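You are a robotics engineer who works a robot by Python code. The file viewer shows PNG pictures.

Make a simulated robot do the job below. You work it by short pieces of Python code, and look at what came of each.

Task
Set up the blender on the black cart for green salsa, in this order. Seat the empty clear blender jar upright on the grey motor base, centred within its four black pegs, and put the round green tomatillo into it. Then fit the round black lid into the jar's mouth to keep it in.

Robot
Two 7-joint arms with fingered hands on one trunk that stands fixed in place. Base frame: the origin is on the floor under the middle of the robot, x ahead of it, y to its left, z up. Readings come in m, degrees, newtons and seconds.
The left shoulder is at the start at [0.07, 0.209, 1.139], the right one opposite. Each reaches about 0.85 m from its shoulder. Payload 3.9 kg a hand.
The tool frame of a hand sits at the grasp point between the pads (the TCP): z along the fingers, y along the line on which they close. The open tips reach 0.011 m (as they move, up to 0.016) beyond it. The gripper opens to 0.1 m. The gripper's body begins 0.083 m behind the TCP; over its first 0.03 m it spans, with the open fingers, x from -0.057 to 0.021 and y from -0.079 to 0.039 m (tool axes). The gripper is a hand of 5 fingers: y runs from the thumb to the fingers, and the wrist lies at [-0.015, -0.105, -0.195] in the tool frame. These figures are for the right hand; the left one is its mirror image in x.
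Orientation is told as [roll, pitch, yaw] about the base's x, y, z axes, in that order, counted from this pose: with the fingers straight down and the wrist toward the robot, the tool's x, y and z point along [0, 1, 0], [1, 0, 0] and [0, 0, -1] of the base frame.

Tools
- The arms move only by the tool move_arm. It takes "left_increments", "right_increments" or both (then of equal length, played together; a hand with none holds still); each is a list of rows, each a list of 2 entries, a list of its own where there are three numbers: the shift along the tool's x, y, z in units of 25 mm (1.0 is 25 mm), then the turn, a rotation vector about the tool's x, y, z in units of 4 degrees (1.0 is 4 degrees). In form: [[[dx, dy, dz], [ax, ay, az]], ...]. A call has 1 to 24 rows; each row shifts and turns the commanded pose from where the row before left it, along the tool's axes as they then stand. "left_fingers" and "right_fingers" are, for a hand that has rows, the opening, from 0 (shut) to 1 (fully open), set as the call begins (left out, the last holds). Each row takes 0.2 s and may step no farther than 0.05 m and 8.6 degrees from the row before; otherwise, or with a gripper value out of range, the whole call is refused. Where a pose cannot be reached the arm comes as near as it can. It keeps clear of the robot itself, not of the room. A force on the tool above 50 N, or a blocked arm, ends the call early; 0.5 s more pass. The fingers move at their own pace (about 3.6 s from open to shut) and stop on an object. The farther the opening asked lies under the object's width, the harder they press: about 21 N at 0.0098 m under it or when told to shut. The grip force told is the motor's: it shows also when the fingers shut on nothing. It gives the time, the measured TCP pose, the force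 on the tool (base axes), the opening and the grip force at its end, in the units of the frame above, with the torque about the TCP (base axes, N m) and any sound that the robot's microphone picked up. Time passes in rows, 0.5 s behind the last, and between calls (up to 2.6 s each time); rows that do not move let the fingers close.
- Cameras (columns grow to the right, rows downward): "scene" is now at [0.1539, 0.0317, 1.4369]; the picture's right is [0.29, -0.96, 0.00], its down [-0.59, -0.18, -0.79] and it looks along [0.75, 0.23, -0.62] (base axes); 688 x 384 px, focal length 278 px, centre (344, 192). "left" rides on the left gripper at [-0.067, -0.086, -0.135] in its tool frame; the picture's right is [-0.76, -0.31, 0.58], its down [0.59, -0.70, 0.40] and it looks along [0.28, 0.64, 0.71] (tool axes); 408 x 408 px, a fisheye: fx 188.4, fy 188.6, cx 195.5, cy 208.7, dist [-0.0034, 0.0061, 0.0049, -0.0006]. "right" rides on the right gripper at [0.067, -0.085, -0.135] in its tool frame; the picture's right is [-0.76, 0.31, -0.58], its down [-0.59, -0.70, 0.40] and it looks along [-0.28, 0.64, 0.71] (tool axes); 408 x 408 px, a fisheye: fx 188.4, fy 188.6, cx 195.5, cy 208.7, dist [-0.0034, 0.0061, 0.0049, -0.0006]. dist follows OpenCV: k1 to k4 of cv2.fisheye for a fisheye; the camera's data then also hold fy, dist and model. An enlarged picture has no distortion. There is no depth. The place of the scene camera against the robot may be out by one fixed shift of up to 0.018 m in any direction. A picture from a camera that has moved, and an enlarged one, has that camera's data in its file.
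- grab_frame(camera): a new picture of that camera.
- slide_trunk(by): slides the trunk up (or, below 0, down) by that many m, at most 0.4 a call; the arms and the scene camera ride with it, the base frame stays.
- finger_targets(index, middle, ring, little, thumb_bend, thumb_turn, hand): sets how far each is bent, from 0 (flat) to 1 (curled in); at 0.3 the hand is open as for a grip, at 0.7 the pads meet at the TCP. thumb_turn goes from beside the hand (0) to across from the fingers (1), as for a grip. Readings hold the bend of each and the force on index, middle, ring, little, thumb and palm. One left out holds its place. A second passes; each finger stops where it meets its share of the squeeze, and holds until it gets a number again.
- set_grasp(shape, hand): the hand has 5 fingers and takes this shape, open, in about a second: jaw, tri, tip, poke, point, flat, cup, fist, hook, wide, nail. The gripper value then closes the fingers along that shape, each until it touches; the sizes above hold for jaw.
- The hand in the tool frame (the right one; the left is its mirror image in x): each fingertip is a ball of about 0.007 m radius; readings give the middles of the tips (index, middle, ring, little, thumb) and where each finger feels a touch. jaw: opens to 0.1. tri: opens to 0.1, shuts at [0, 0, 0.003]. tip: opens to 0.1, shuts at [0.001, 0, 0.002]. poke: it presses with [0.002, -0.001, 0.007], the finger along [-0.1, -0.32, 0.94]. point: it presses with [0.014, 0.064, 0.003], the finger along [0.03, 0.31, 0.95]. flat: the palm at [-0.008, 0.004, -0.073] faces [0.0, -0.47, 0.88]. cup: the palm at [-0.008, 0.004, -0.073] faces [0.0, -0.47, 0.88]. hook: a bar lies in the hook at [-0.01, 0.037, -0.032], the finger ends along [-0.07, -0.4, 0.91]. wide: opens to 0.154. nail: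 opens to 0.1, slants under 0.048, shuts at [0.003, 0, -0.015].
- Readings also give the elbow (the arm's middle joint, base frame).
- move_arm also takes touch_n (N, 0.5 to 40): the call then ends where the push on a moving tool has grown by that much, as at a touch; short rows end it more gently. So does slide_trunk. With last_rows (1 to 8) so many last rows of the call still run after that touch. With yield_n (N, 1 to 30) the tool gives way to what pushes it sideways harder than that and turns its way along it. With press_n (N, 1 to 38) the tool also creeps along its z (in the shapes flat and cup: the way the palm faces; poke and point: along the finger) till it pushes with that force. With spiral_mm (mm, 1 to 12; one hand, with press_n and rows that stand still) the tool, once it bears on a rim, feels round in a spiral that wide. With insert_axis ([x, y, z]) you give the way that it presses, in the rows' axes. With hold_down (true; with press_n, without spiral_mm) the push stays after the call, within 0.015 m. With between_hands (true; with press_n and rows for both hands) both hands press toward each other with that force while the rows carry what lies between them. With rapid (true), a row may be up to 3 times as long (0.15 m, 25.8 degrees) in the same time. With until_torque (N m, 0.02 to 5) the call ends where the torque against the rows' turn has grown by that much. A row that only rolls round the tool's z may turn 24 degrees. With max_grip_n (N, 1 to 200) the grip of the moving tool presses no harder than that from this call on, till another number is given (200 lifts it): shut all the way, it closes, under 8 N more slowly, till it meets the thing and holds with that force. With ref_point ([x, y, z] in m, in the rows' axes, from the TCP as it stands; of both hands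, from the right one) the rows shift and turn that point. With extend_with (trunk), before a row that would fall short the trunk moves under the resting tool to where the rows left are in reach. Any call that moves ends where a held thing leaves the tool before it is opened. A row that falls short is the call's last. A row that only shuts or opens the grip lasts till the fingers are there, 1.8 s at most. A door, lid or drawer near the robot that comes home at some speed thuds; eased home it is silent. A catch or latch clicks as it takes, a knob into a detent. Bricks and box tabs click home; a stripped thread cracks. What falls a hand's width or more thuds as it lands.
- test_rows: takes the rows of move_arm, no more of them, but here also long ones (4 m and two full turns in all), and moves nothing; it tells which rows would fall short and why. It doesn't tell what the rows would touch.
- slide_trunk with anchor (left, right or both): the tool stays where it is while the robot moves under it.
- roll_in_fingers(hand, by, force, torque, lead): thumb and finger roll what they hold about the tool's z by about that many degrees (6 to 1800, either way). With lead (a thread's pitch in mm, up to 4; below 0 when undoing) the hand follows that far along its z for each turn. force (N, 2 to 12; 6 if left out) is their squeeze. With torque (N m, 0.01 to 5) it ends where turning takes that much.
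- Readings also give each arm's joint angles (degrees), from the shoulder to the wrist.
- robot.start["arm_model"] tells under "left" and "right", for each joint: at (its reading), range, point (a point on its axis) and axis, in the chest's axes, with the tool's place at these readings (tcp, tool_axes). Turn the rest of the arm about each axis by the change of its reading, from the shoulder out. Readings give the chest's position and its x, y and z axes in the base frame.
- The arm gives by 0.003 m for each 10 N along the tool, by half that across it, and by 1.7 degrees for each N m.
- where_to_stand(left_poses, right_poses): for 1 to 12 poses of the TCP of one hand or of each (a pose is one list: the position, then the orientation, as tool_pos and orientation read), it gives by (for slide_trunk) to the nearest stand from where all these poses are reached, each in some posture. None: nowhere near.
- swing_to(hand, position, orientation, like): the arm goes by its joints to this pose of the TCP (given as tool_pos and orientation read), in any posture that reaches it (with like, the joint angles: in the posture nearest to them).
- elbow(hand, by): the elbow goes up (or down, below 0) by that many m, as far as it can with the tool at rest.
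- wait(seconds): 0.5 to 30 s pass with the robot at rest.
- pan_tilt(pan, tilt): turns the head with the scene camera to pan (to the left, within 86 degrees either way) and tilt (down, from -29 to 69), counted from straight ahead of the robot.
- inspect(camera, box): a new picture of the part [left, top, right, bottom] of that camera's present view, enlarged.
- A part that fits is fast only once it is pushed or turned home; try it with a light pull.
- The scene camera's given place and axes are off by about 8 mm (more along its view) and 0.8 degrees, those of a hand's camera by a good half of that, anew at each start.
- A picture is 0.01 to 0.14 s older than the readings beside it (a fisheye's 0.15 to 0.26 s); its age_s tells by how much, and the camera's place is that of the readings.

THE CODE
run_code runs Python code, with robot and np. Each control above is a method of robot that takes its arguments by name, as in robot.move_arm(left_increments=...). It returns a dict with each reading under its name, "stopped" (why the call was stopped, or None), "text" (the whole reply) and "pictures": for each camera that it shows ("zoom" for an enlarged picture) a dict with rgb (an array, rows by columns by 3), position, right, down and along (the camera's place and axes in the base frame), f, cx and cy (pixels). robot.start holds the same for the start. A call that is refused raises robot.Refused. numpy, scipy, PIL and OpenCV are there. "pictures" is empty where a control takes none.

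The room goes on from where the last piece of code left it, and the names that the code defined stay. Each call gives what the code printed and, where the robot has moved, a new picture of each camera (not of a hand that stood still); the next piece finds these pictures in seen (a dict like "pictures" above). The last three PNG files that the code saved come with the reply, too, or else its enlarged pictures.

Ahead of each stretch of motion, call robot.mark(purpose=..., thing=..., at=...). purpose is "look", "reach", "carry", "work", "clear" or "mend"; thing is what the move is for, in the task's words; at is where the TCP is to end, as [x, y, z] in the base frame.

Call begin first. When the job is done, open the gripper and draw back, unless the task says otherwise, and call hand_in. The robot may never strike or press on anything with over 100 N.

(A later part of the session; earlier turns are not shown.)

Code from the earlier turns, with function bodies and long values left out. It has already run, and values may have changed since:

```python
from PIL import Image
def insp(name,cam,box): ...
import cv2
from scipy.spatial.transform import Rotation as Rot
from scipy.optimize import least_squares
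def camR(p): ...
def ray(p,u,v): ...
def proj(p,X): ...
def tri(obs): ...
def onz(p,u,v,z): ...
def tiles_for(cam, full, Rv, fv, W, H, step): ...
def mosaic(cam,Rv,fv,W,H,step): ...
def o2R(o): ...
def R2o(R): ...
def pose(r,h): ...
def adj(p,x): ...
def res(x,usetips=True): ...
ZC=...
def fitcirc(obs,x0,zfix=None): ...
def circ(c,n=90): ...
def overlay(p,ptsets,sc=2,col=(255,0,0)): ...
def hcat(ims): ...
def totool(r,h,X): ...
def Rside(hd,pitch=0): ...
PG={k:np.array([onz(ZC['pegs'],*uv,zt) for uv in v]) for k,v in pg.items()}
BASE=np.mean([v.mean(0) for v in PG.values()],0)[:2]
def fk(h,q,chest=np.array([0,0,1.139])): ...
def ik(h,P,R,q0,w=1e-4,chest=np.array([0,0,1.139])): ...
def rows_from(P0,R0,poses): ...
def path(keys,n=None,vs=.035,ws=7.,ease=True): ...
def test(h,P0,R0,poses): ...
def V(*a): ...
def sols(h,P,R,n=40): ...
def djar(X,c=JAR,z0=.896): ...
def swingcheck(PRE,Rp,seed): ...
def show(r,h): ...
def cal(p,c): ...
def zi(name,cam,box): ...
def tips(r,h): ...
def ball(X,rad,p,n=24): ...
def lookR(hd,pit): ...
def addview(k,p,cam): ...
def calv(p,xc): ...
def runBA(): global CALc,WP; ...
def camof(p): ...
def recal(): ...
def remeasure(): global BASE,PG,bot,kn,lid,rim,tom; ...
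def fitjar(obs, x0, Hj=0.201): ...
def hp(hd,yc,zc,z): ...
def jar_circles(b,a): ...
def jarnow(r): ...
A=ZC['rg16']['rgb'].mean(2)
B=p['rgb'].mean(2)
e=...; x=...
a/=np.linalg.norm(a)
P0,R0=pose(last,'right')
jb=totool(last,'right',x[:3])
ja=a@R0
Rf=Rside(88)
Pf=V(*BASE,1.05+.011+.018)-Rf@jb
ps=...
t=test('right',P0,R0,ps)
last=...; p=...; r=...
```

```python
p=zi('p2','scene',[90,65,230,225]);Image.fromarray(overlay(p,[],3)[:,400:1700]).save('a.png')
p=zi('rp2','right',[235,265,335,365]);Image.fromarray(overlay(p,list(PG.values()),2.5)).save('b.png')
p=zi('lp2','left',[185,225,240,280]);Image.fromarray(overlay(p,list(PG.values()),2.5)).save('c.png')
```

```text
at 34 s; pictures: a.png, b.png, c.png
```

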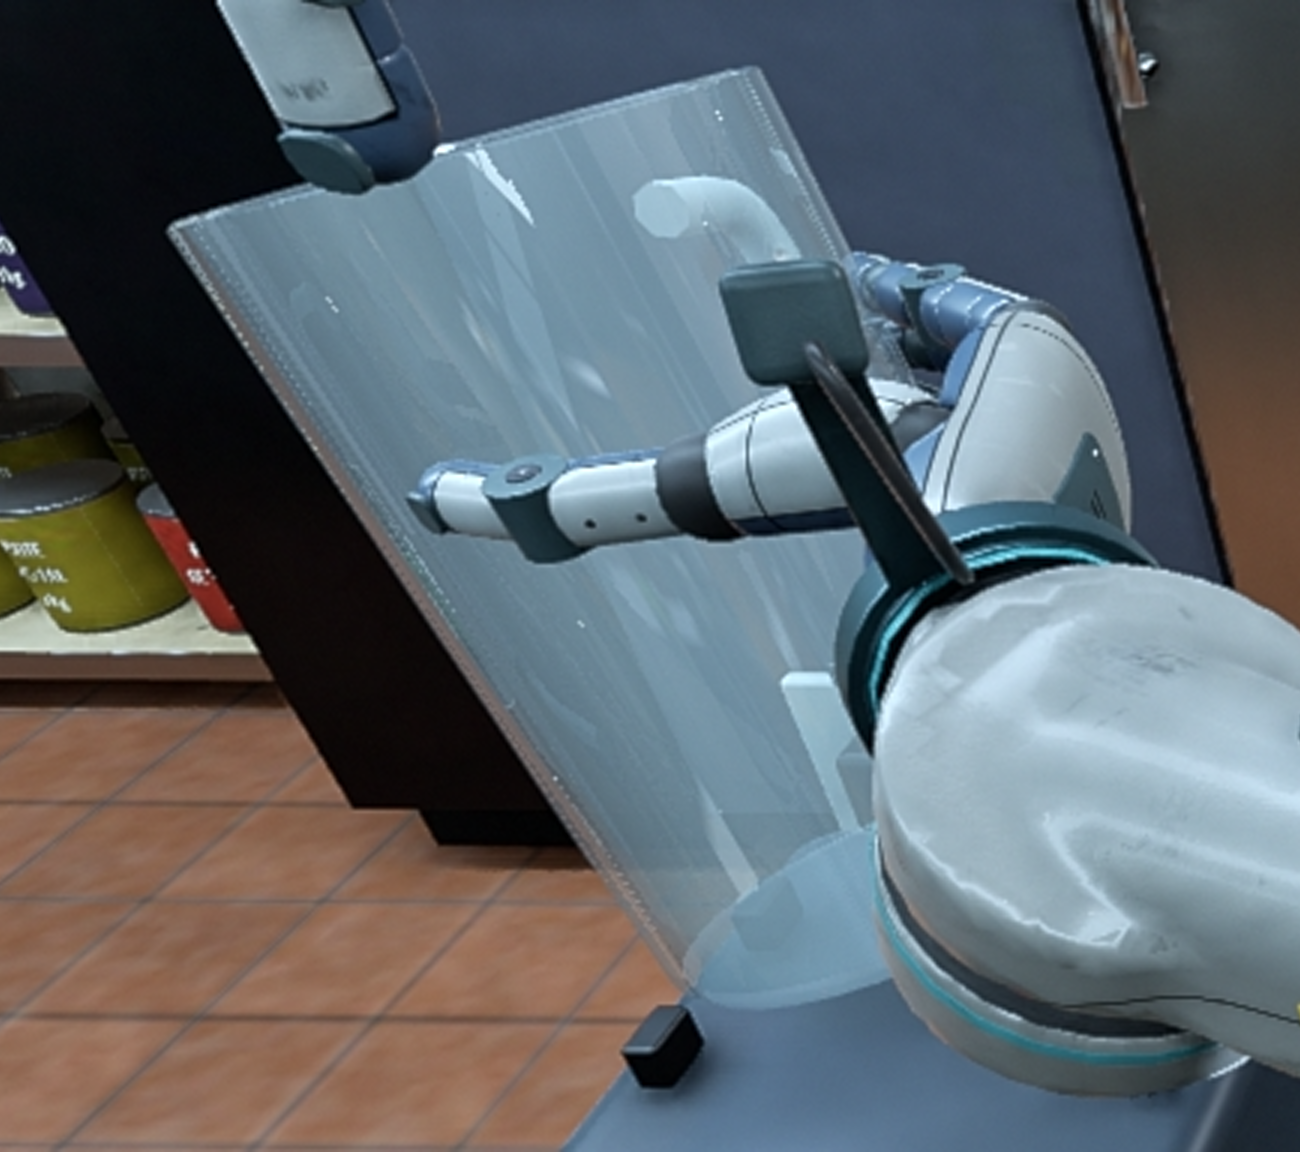

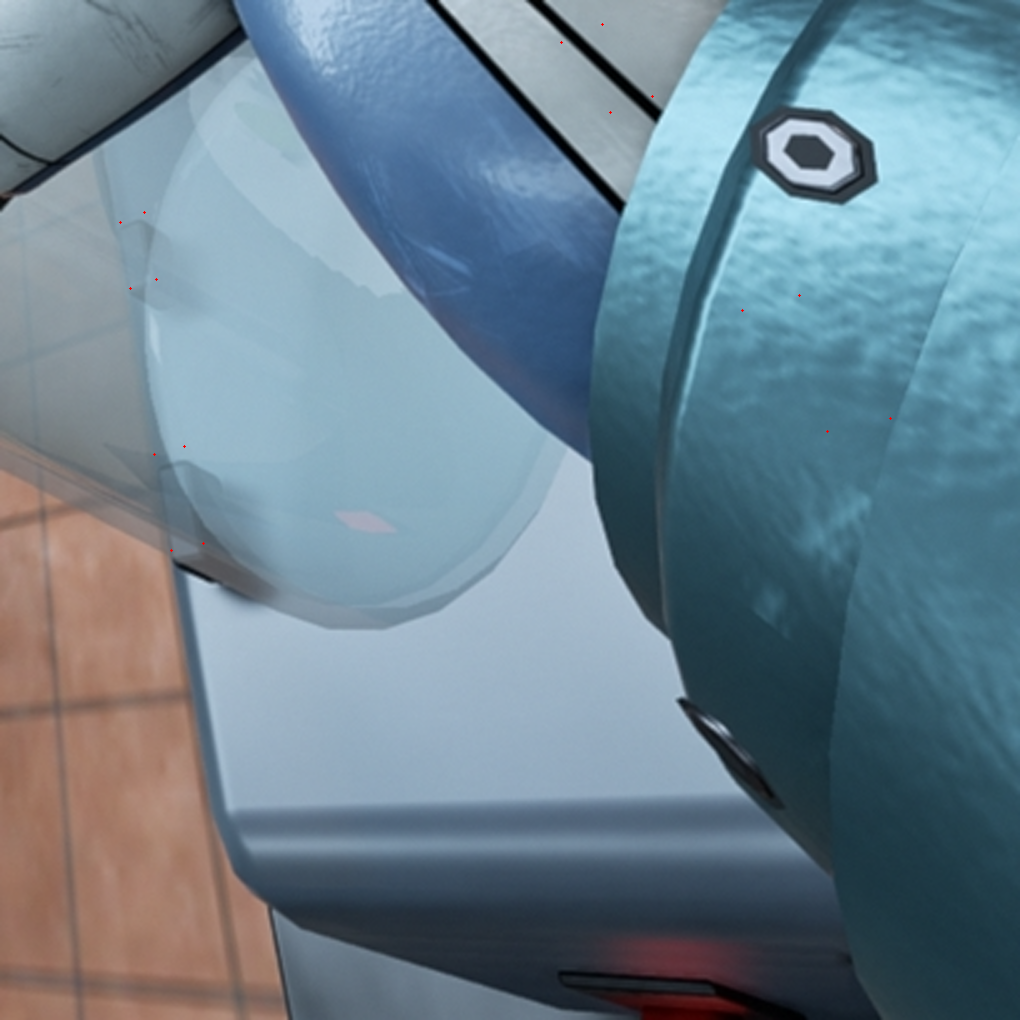

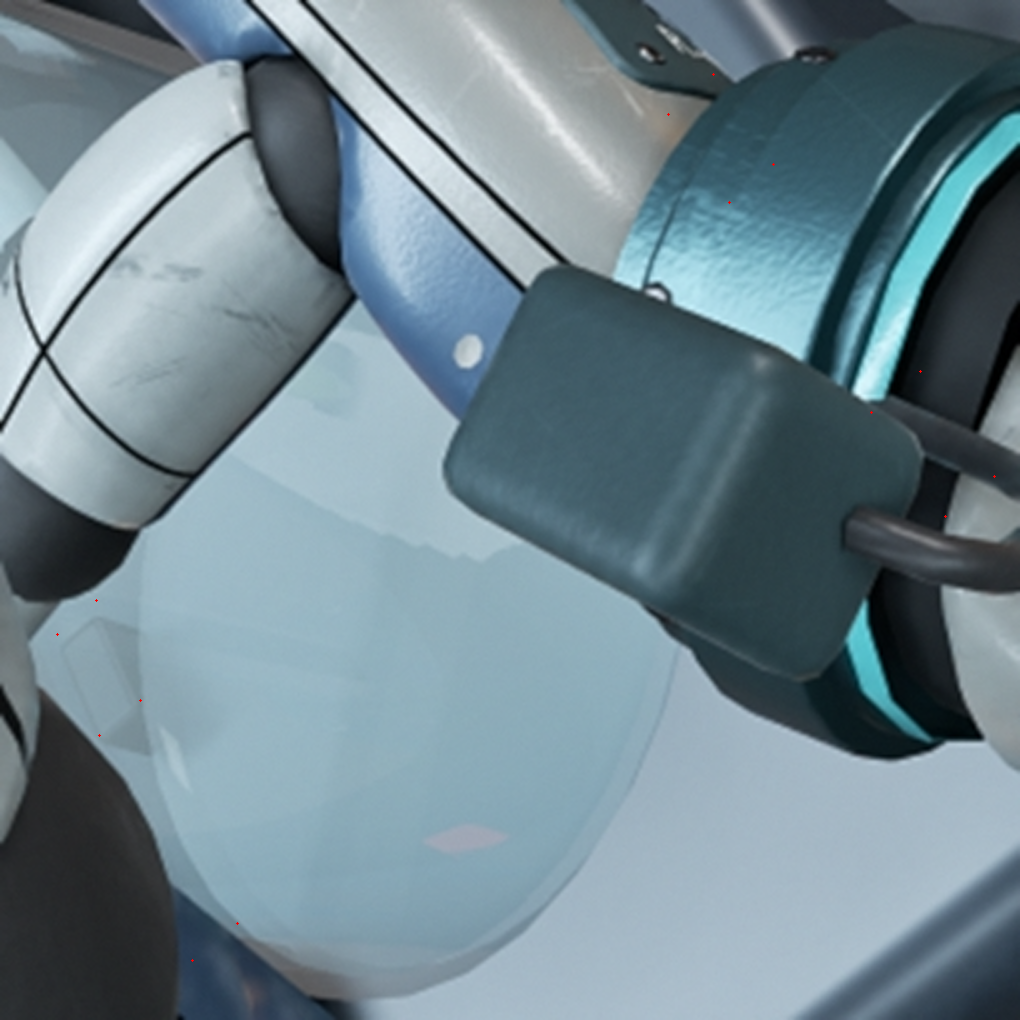

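```python
def fitjar(obs,x0,Hj=.201):
    def f(x):
        a=V(x[3],x[4],1);a/=np.linalg.norm(a);r=[]
        u=np.cross(a,[0,1,0]);u/=np.linalg.norm(u);v=np.cross(a,u);t=np.linspace(0,2*np.pi,1500)
        for p,sc,w,pts in obs:
            hh,rad={'top':(Hj,.0608),'bot':(.002,.0598),'in':(.006,.0573)}[w]
            C=x[:3]+a*hh+rad*(np.outer(np.cos(t),u)+np.outer(np.sin(t),v))
            for U,W in pts:
                o,d=ray(p,U/sc,W/sc);E=(C-o)-np.outer((C-o)@d,d);i=np.argmin((E**2).sum(1));T=E[(i+1)%1499]-E[i-1 if i else 1498];n=np.cross(T,d);n/=np.linalg.norm(n);r.append(E[i]@n)
        return np.array(r)
    s=least_squares(f,x0,x_scale=[.01,.01,.01,.1,.1]);return s.x,np.round(s.fun*1000,1)
FL,e=tri([(ZC['rp2'],139.5/2.5,258/2.5),(ZC['lp2'],101/2.5,680/2.5),(ZC['p2'],1166/3,905/3)]);print(FL,e,PG['FL'].mean(0))
NL,e=tri([(ZC['rp2'],184/2.5,513/2.5),(ZC['p2'],1055.5/3,1029/3)]);print(NL,e,PG['NL'].mean(0))
b,a=jarnow(last)
x,e=fitjar([(ZC['p2'],3,'bot',[(1160,1009),(1250,995),(1084,985)]),(ZC['rp2'],2.5,'bot',[(358,630),(497,565),(560,452)]),(ZC['lp2'],2.5,'bot',[(365,1000),(520,932),(640,765)]),
(ZC['rp2'],2.5,'in',[(145,330),(170,190),(190,500)]),(ZC['lp2'],2.5,'in',[(138,650),(150,530),(185,850)]),(ZC['p2'],3,'in',[(1205,853),(1120,915)]),
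(ZC['p2'],3,'top',[(567,230),(1157,67),(960,117)]),(ZC['rp1'],2.5,'top',[(428,173),(253,432),(330,272)])],np.r_[b,a[:2]/a[2]])
print(x,e,np.degrees(np.arctan(np.hypot(x[3],x[4]))),BASE)
a=V(x[3],x[4],1);a/=np.linalg.norm(a)
Image.fromarray(hcat([overlay(ZC['p2'],jar_circles(x[:3],a),2)[:,260:1130],overlay(ZC['rp1'],jar_circles(x[:3],a),2),overlay(ZC['lp2'],jar_circles(x[:3],a),2)])).save('a.png')
robot.grab_frame(camera='scene');
```

```text
[0.5117 0.5045 1.0464] [0.0007 0.0007 0.0014] [0.5121 0.5028 1.05  ]
[0.451  0.4822 1.0539] [0.0001 0.0001] [0.4544 0.487  1.05  ]
[0.4949 0.423  1.083  0.0717 0.2809] [ 0.9  2.5 -1.2  0.5 -0.8 -1.8  1.4 -1.1 -1.8  0.5 -0.5  0.8  0.3 -0.6  0.8 -0.7 -1.6 -1.6 -1.4  0.3 -1.7 -1.4 -2.4] 16.16551856488545 [0.502  0.4292]
at 34 s; pictures: none, as the robot has not moved
```

View /workdir/runs/start0/a.png

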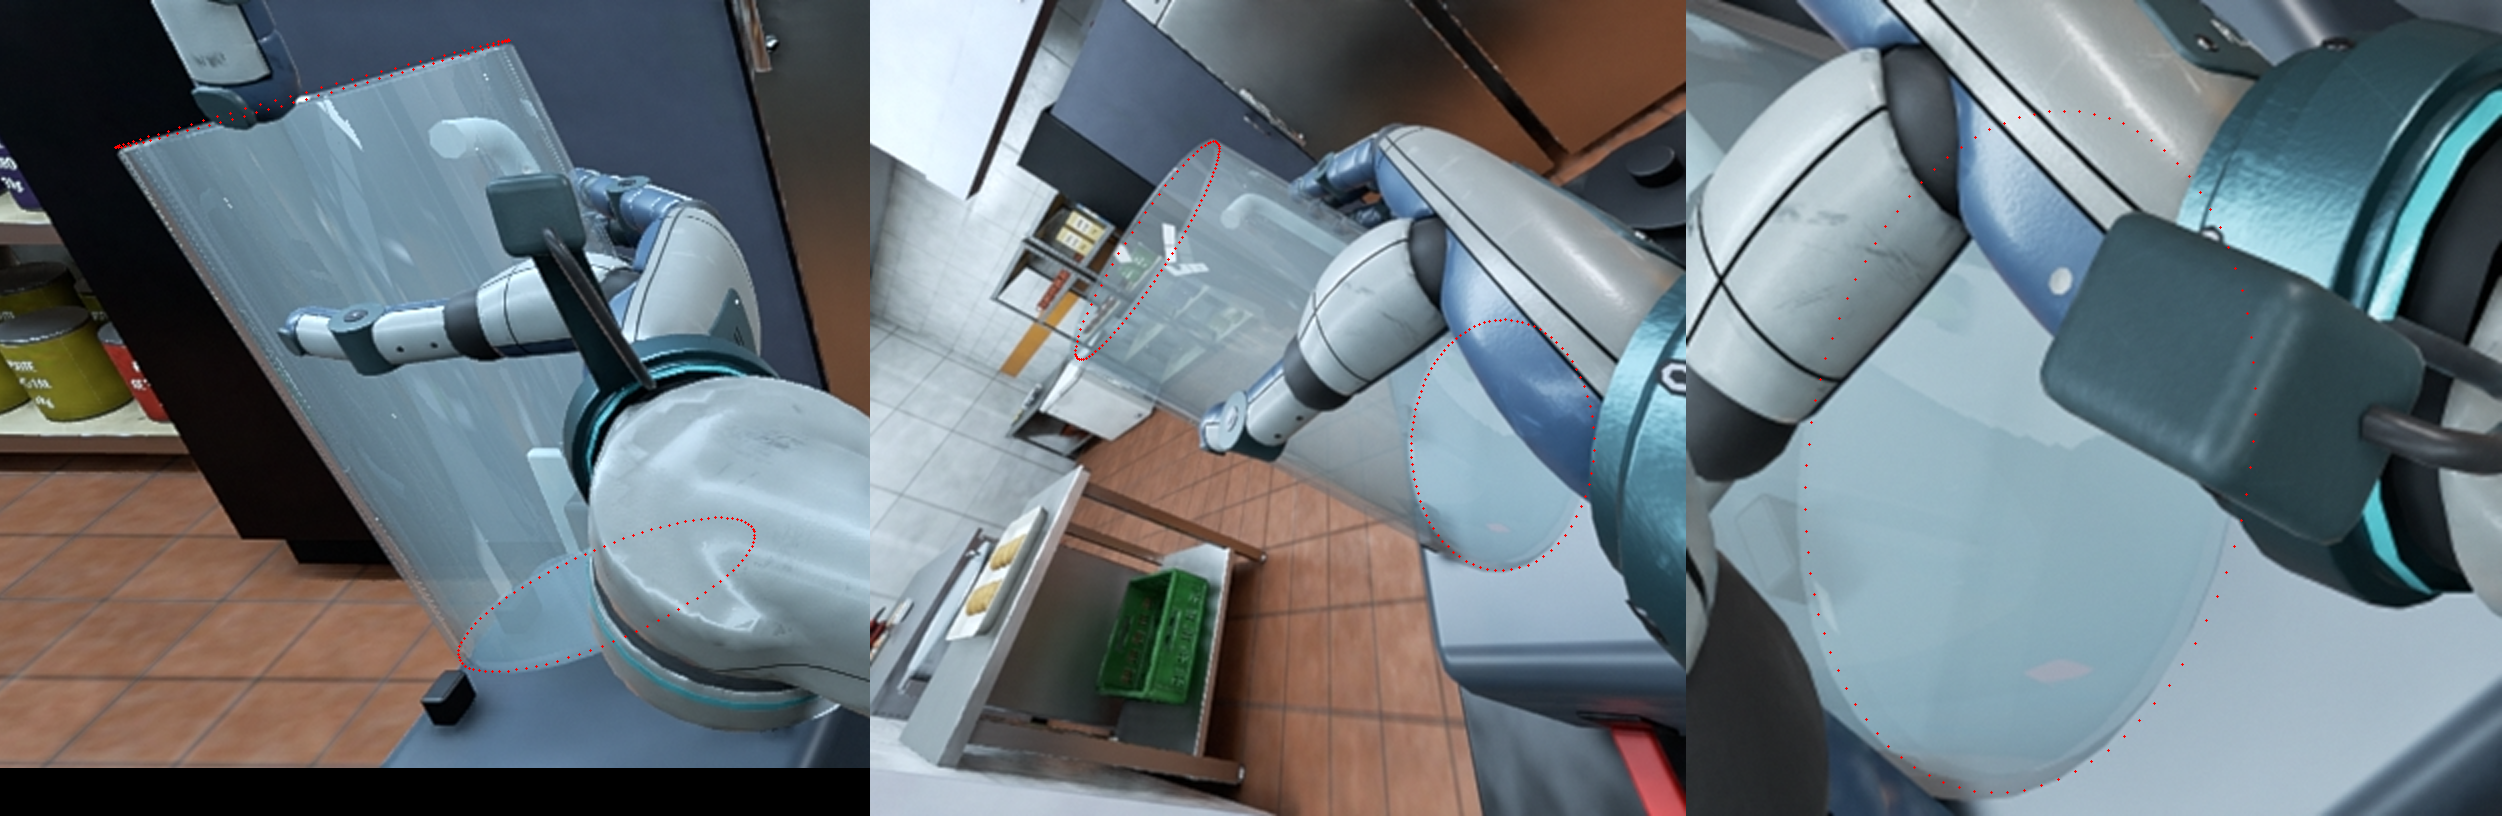

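```python
P0,R0=pose(last,'right')
b=x[:3]+V(.001,.0015,-.002);u=V(x[3],x[4],0);u/=np.linalg.norm(u);th=np.arccos(a[2])
jb=totool(last,'right',b);ja=a@R0
E0=b+.06*(u*np.cos(th)-V(0,0,np.sin(th)));E1=V(.5005,.428,1.0355)+.058*u;d=E1-E0;print(d)
ax=np.cross(u,[0,0,1.])
def roll(deg,P,R,E):
    Q=Rot.from_rotvec(ax*np.radians(deg)).as_matrix();return E+Q@(P-E),Q@R
ps=[(P0+V(d[0]*s,d[1]*s,d[2]*w),R0) for s,w in((.35,.08),(.75,.25),(1,.47),(1,.68),(1,.85),(1,.95))]+[roll(g,P0+d,R0,E1) for g in(.5,2,4,6,7.5)]
print(roll(7.5,P0+d,R0,E1)[1]@ja)
fin=roll(16,P0+d,R0,E1)
t=test('right',P0,R0,ps+[fin,(fin[0]+V(0,-.1,.02),Rside(86))]);print(fin[0],fin[0]+fin[1]@V(-.015,-.105,-.195))
if 'every row' in t['text']:
    robot.mark(purpose='carry',thing='empty clear blender jar',at=fin[0].tolist())
    r=robot.move_arm(right_increments=rows_from(P0,R0,ps),touch_n=8);show(r,'right');last=r
    J=jar_circles(*jarnow(last))+list(PG.values())
    p=zi('p3','scene',[100,75,240,235]);Image.fromarray(overlay(p,J,3)[:,400:1700]).save('a.png')
    p=zi('rp3','right',[70,160,340,370]);Image.fromarray(overlay(p,J,2.5)).save('b.png')
    p=zi('lp3','left',[175,215,250,290]);Image.fromarray(overlay(p,J,2.5)).save('c.png')
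```

```text
[ 0.0047  0.0038 -0.0288]
[0.0373 0.146  0.9886]
every row is in reach
right fingertips at the last pose, as now bent (base frame): [[0.554, 0.294, 1.204], [0.556, 0.297, 1.188], [0.555, 0.294, 1.17], [0.552, 0.272, 1.156], [0.436, 0.303, 1.197]]
[0.4988 0.3995 1.1781] [0.3893 0.2206 1.1054]
stopped: None
t: 36.6
right_tool_pos: [0.5029, 0.4185, 1.1897]
right_orientation: [97.3, -1.6, -2.0]
right_wrist_force: [-0.6, -0.1, -3.3]
right_wrist_torque: [-0.03, 0.05, 0.04]
right_grip_width: 0.1011
right_finger_force: 19.8
right_shape: wide
right_bend: [0.3, 0.3, 0.31, 0.29, 0.21, 0.98]
right_finger forces: [11.5, 4.9, 6.8, 0.1, 23.9, 0.0]
right_fingertips: [[0.0047, 0.0559, -0.0002], [-0.0118, 0.0581, 0.003], [-0.0291, 0.0575, -0.0007], [-0.0427, 0.0545, -0.0211], [-0.0004, -0.0625, 0.0015]]
right_touch: [[0.0062, 0.0498, -0.0049], [-0.0121, 0.0529, 0.0049], [-0.0289, 0.0518, 0.0023], -, [-0.0002, -0.0575, 0.0016]]
right_joint angles: [89.8, -15.4, 91.6, 70.8, -21.1, 41.3, -0.6]
right_elbow: [0.3389, -0.1047, 1.1376]
right joints allow a turn about the tool's z of: [90.0, -50.0]
chest position: [-0.0004, 0.0006, 1.1386]
at 37 s; pictures: scene, right, a.png, b.png, c.png
```

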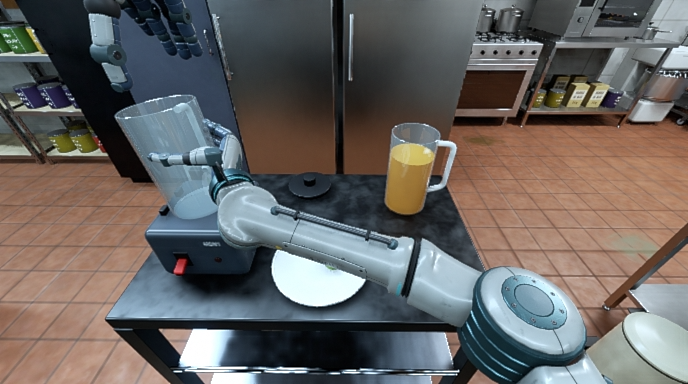

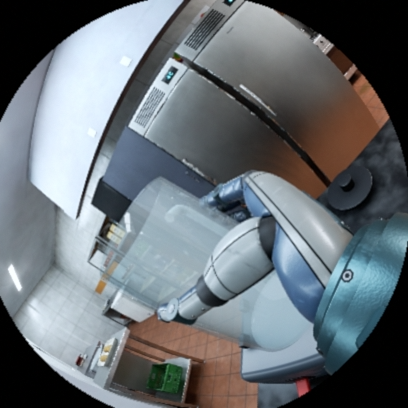

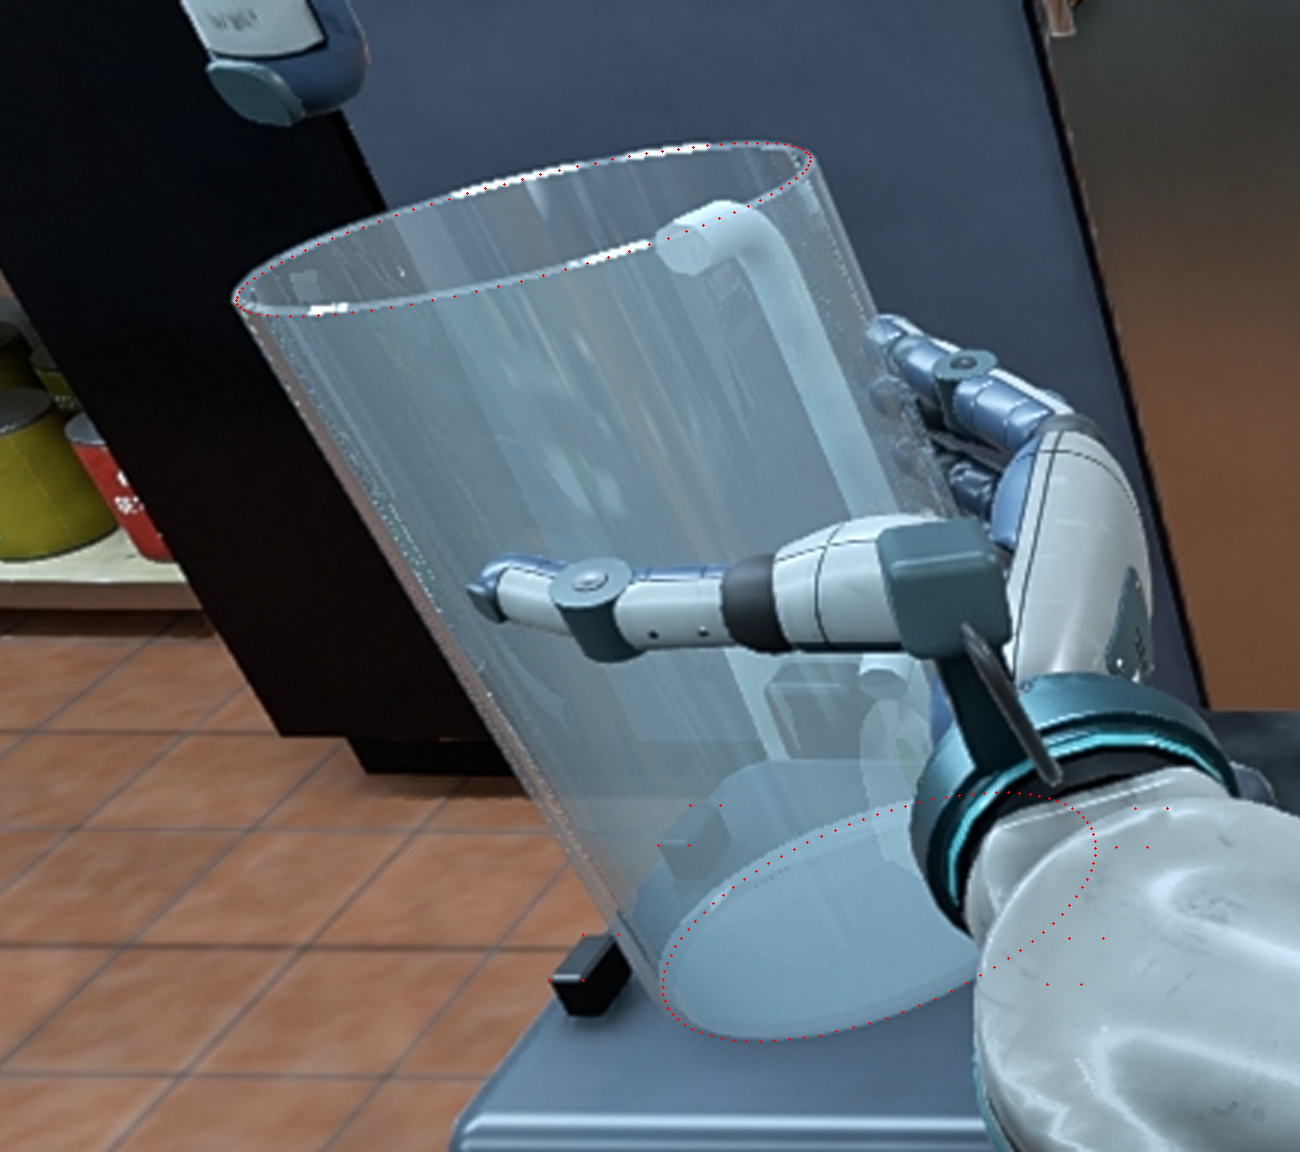

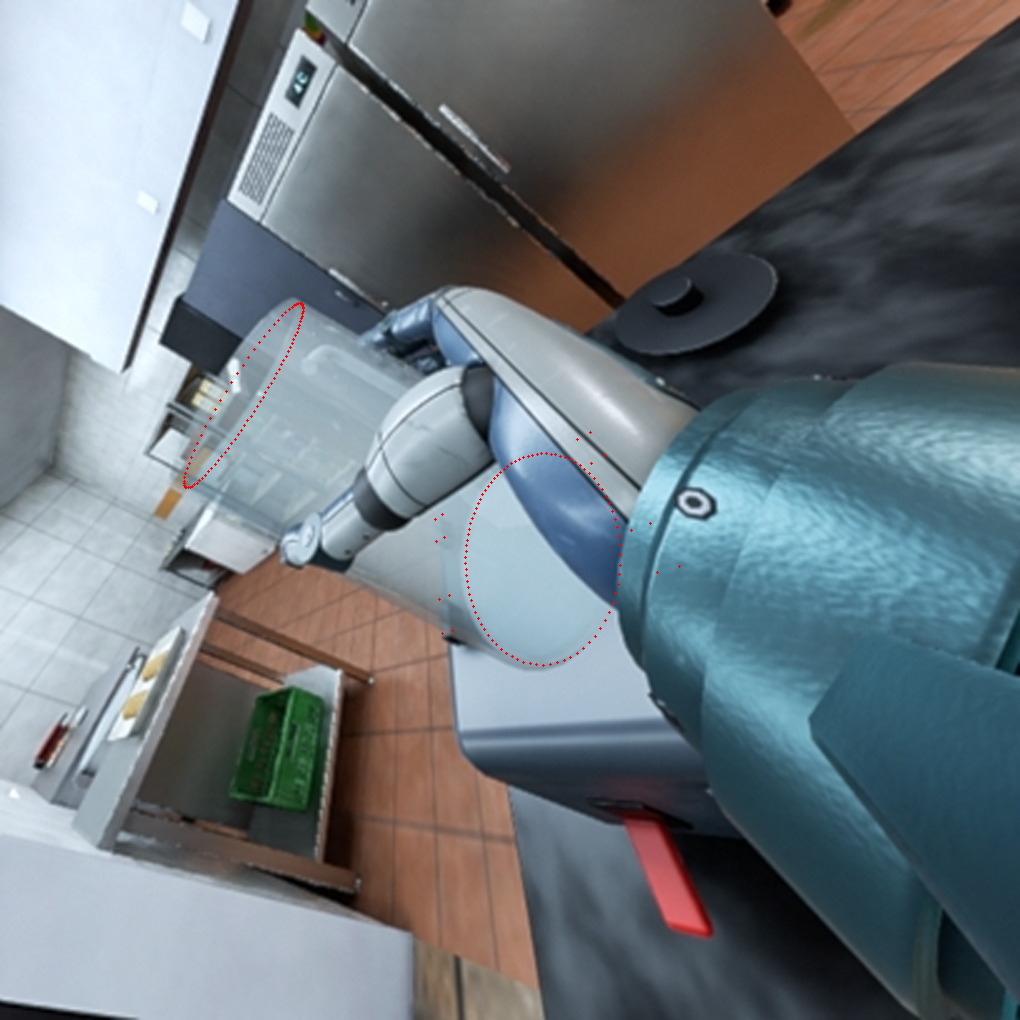

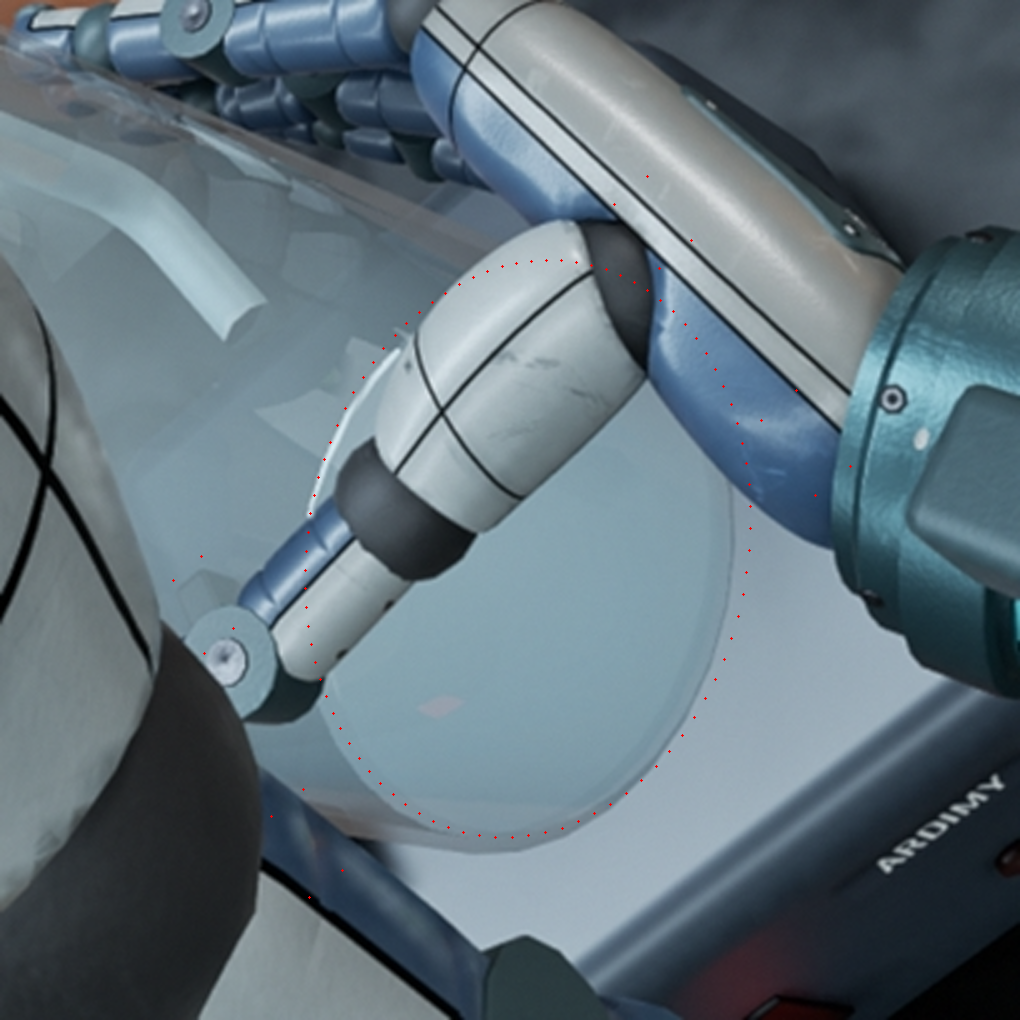

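```python
b,a=jarnow(last);print(b,a)
P0,R0=pose(last,'right');u=V(a[0],a[1],0);u/=np.linalg.norm(u);th=np.arccos(a[2]);ax=np.cross(u,[0,0,1.])
E0=b+.06*(u*np.cos(th)-V(0,0,np.sin(th)));print(E0,E0-.06*u,np.degrees(th))
d=V(.5012,.4285,1.0345)-(E0-.06*u);print(d)
ps=[roll(np.degrees(th)*g,P0+d*min(1,2*g),R0,E0+d*min(1,2*g)) for g in(.08,.25,.45,.65,.82,.94,1)]
r=robot.move_arm(right_increments=rows_from(P0,R0,ps),touch_n=9);show(r,'right');last=r
J=jar_circles(V(*BASE,1.036),V(0,0,1))+list(PG.values())
p=zi('p4','scene',[110,85,250,245]);Image.fromarray(overlay(p,J,3)[:,400:1700]).save('a.png')
p=zi('lp4','left',[175,215,250,290]);Image.fromarray(overlay(p,J,2.5)).save('c.png')
```

```text
[0.4994 0.4243 1.0449] [0.0326 0.1469 0.9886]
[0.5123 0.4822 1.0359] [0.4993 0.4236 1.0359] 8.654268837064748
[ 0.0019  0.0049 -0.0014]
stopped: None
t: 38.4
right_tool_pos: [0.4995, 0.4026, 1.179]
right_orientation: [105.9, -3.2, -2.3]
right_wrist_force: [0.2, 2.6, 1.4]
right_wrist_torque: [-0.05, -0.06, 0.02]
right_grip_width: 0.1011
right_finger_force: 19.3
right_shape: wide
right_bend: [0.3, 0.3, 0.31, 0.29, 0.21, 0.98]
right_finger forces: [10.8, 4.7, 6.8, 0.1, 23.5, 0.0]
right_fingertips: [[0.0062, 0.0564, -0.0003], [-0.0105, 0.0588, 0.003], [-0.0281, 0.0574, 0.0007], [-0.0427, 0.0545, -0.0211], [-0.0004, -0.0625, 0.0015]]
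right_touch: [[0.0063, 0.0488, -0.0047], [-0.0114, 0.0539, 0.0051], [-0.0276, 0.0527, 0.001], -, [0.0, -0.0582, 0.0021]]
right_joint angles: [80.3, -13.9, 93.5, 72.6, -42.8, 43.2, 11.2]
right_elbow: [0.3397, -0.1078, 1.0962]
right joints allow a turn about the tool's z of: [120.0, -40.0]
chest position: [-0.0011, -0.0002, 1.139]
at 38 s; pictures: scene, right, a.png, c.png
```

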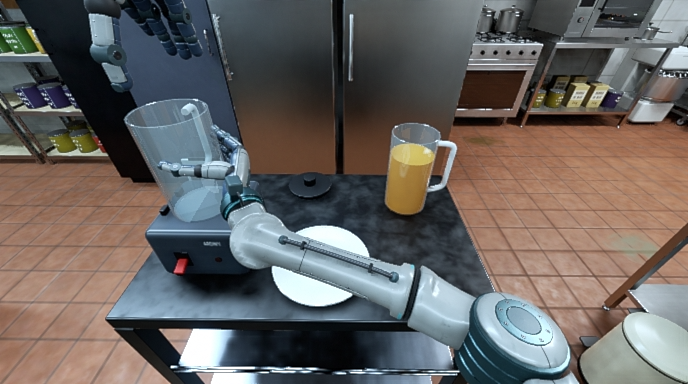

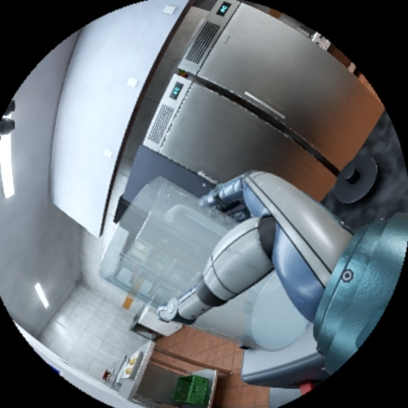

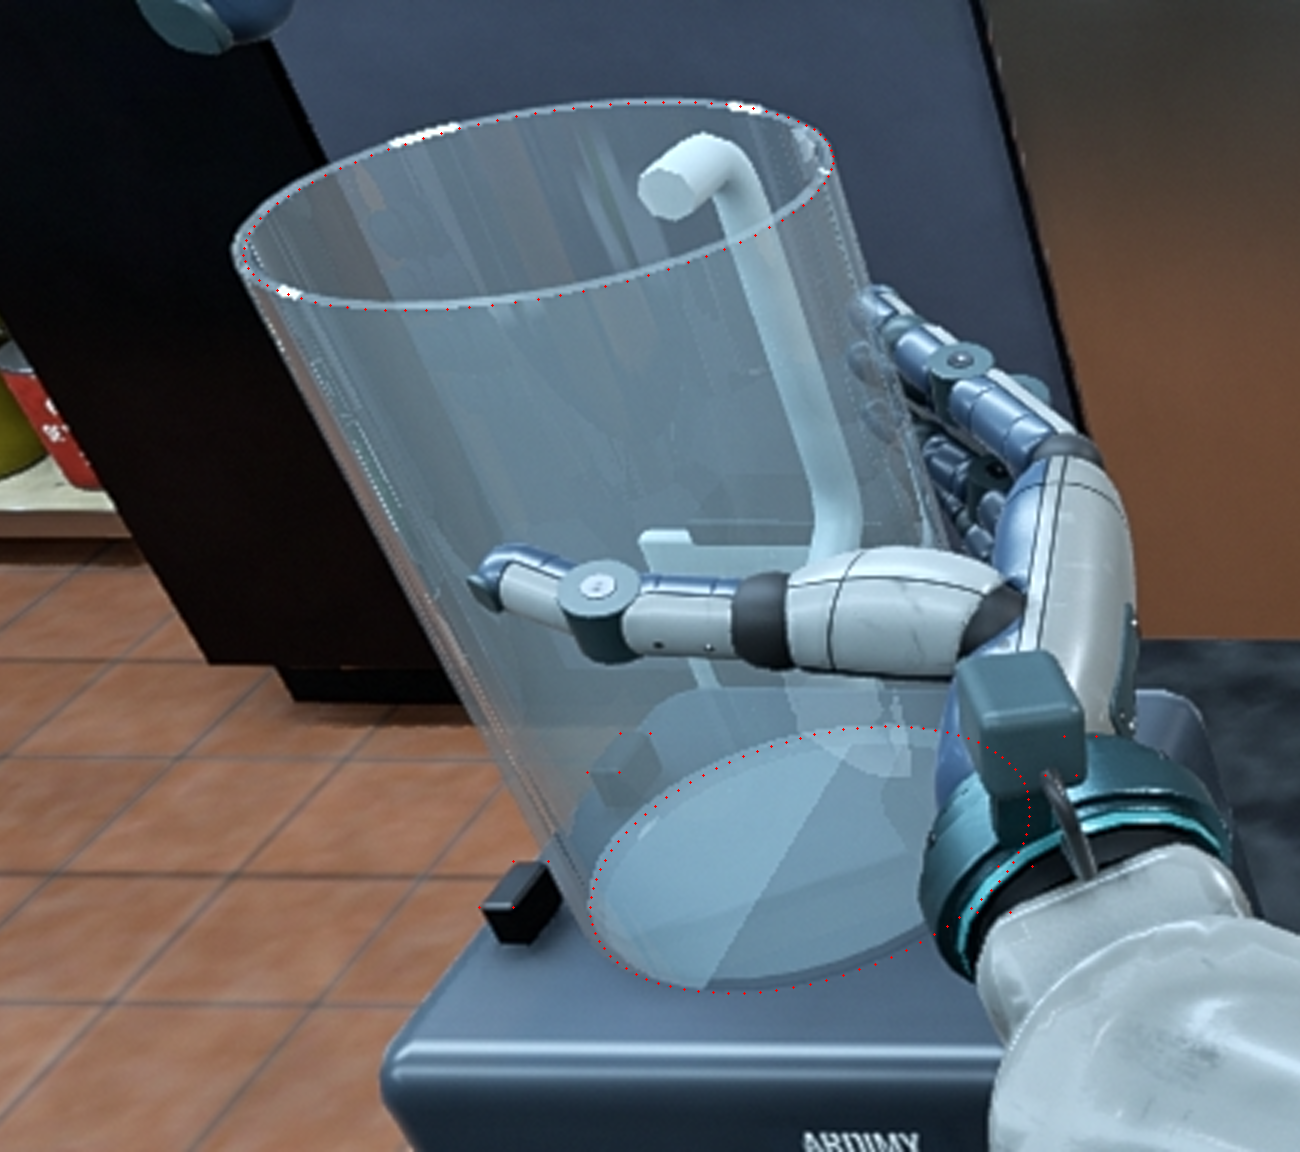

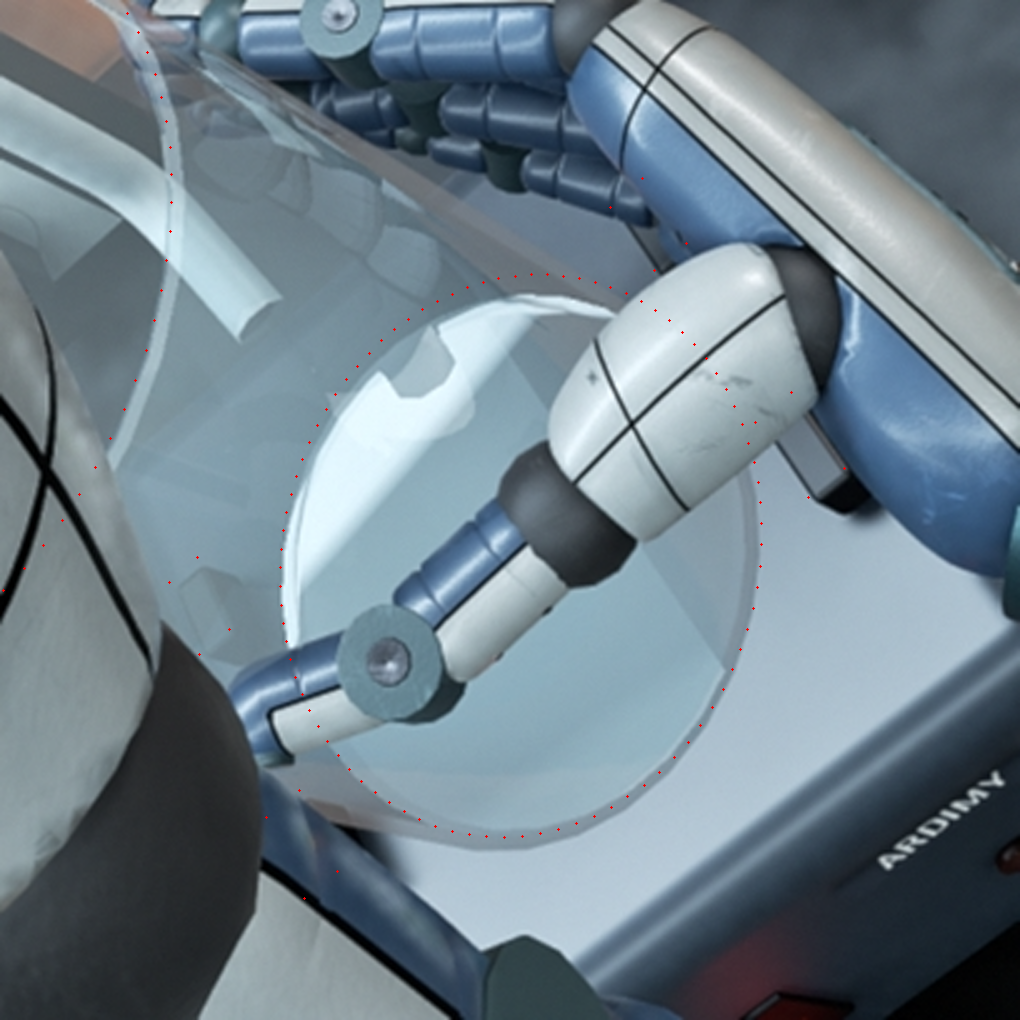

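```python
PL,RL=pose(last,'left');qL=np.array(last['left_joint angles'])
TOM=V(.5275,.156,.919);LID=V(.781,.3168,.927)
for pit in(0,-3,-5,-7,-10):
    for yaw in(0,12,25):
        q,e=ik('left',LID,o2R([0,pit,yaw]),qL);print(pit,yaw,q.round(),round(e,4),end=' | ')
    print()
for yaw in(-10,5,20):
    Rt=o2R([0,0,yaw]);Rl=o2R([0,-7,12])
    ps=[(TOM+V(0,0,.12),Rt),(TOM,Rt),(TOM+V(0,0,.15),Rt),(V(.51,.27,1.28),Rt),(V(*BASE,1.29),Rt),(V(*BASE,1.15),Rt),(V(*BASE,1.29),Rt),(V(.62,.3,1.27),Rl),(V(.74,.3,1.08),Rl),(LID+V(0,0,.05),Rl),(LID,Rl),(V(.74,.3,1.08),Rl),(V(.62,.3,1.29),Rl),(V(*BASE,1.31),Rl),(V(*BASE,1.26),Rl)]
    print(yaw);q=qL
    for p,R in ps:
        q,e=ik('left',p,R,q,w=1e-3);print('  ',p,q.round(),round(e,4))
```

```text
0 0 [ 84.  28. 106.  31.  57.  64. 165.] 0.0 | 0 12 [ 72.  21. 147.  35.   9.  77. 172.] 0.0 | 0 25 [ 88.  10. 147.   2.  11.  67. 172.] 0.0297 | 
-3 0 [ 82.  32. 105.  39.  56.  61. 171.] 0.0 | -3 12 [ 70.  22. 147.  39.   9.  76. 172.] 0.0063 | -3 25 [ 88.  10. 147.   2.  11.  65. 172.] 0.0348 | 
-5 0 [ 77.  33. 115.  44.  47.  62. 172.] 0.0 | -5 12 [ 69.  23. 147.  41.  10.  75. 172.] 0.0106 | -5 25 [ 88.  10. 147.   2.  12.  63. 172.] 0.0386 | 
-7 0 [ 72.  34. 125.  47.  39.  63. 172.] 0.0 | -7 12 [ 68.  24. 147.  43.  11.  73. 172.] 0.0149 | -7 25 [ 88.  10. 147.   2.  13.  62. 172.] 0.0427 | 
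-10 0 [ 66.  34. 135.  52.  31.  63. 172.] 0.0 | -10 12 [ 67.  25. 147.  45.  13.  71. 172.] 0.0212 | -10 25 [ 87.  11. 147.   2.  13.  60. 172.] 0.049 | 
-10
   [0.5275 0.156  1.039 ] [ 55.  45. 147. 118.   9. 126. 172.] 0.0048
   [0.5275 0.156  0.919 ] [ 38.  40. 147. 118.  -1. 116. 172.] 0.0228
   [0.5275 0.156  1.069 ] [ 60.  45. 147. 117.  11. 128. 172.] 0.0
   [0.51 0.27 1.28] [100.  51. 137.  90.  19. 147. 143.] 0.0
   [0.502  0.4292 1.29  ] [107.  61. 134.  72.  21. 144. 120.] 0.0
   [0.502  0.4292 1.15  ] [ 84.  84. 130.  96.  58. 106. 148.] 0.0
   [0.502  0.4292 1.29  ] [118.  65. 115.  72.  38. 134. 129.] 0.0
   [0.62 0.3  1.27] [108.  47. 118.  76.  22. 121. 170.] 0.0
   [0.74 0.3  1.08] [ 74.  31. 146.  65.   2. 100. 172.] 0.0
   [0.781  0.3168 0.977 ] [ 71.  25. 147.  46.   8.  80. 172.] 0.0087
   [0.781  0.3168 0.927 ] [ 68.  24. 147.  43.  11.  73. 172.] 0.0149
   [0.74 0.3  1.08] [ 74.  31. 146.  65.   2. 100. 172.] 0.0
   [0.62 0.3  1.29] [102.  40. 134.  72.   4. 132. 158.] 0.0
   [0.502  0.4292 1.31  ] [106.  63. 135.  83.  11. 141. 143.] 0.0
   [0.502  0.4292 1.26  ] [ 91.  70. 143.  93.  20. 133. 152.] 0.0
5
   [0.5275 0.156  1.039 ] [ 54.  39. 147. 119. -14. 143. 172.] 0.0029
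   [0.5275 0.156  0.919 ] [ 36.  32. 147. 119. -28. 134. 172.] 0.025
   [0.5275 0.156  1.069 ] [ 59.  39. 147. 118. -14. 147. 169.] 0.0
   [0.51 0.27 1.28] [101.  49. 136.  92.  -1. 160. 144.] 0.0
   [0.502  0.4292 1.29  ] [102.  60. 140.  77.   4. 152. 127.] 0.0
   [0.502  0.4292 1.15  ] [ 73.  83. 143. 100.  45. 111. 163.] 0.0
   [0.502  0.4292 1.29  ] [114.  65. 122.  77.  23. 139. 139.] 0.0
   [0.62 0.3  1.27] [103.  45. 126.  76.  14. 126. 166.] 0.0
   [0.74 0.3  1.08] [ 74.  31. 146.  65.   2. 100. 172.] 0.0
   [0.781  0.3168 0.977 ] [ 71.  25. 147.  46.   8.  80. 172.] 0.0087
   [0.781  0.3168 0.927 ] [ 68.  24. 147.  43.  11.  73. 172.] 0.0149
   [0.74 0.3  1.08] [ 74.  31. 146.  65.   2. 100. 172.] 0.0
   [0.62 0.3  1.29] [102.  40. 134.  72.   4. 132. 158.] 0.0
   [0.502  0.4292 1.31  ] [106.  63. 135.  83.  11. 141. 143.] 0.0
   [0.502  0.4292 1.26  ] [ 91.  70. 143.  93.  20. 133. 152.] 0.0
20
   [0.5275 0.156  1.039 ] [ 58.  37. 142. 118. -33. 160. 172.] 0.0
   [0.5275 0.156  0.919 ] [ 35.  27. 147. 119. -49. 148. 172.] 0.017
   [0.5275 0.156  1.069 ] [ 65.  38. 139. 116. -32. 164. 170.] 0.0
   [0.51 0.27 1.28] [110.  51. 123.  92.  -4. 164. 155.] 0.0
   [0.502  0.4292 1.29  ] [108.  62. 129.  80.   1. 152. 141.] 0.0
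   [0.502  0.4292 1.15  ] [ 70.  79. 147. 103.  29. 122. 172.] 0.0007
   [0.502  0.4292 1.29  ] [113.  64. 122.  80.   9. 147. 147.] 0.0
   [0.62 0.3  1.27] [101.  43. 130.  76.   9. 128. 163.] 0.0
   [0.74 0.3  1.08] [ 74.  31. 146.  65.   2. 100. 172.] 0.0
   [0.781  0.3168 0.977 ] [ 71.  25. 147.  46.   8.  80. 172.] 0.0087
   [0.781  0.3168 0.927 ] [ 68.  24. 147.  43.  11.  73. 172.] 0.0149
   [0.74 0.3  1.08] [ 74.  31. 146.  65.   2. 100. 172.] 0.0
   [0.62 0.3  1.29] [102.  40. 134.  72.   4. 132. 158.] 0.0
   [0.502  0.4292 1.31  ] [106.  63. 135.  83.  11. 141. 143.] 0.0
   [0.502  0.4292 1.26  ] [ 91.  70. 143.  93.  20. 133. 152.] 0.0
at 38 s; pictures: none, as the robot has not moved
```

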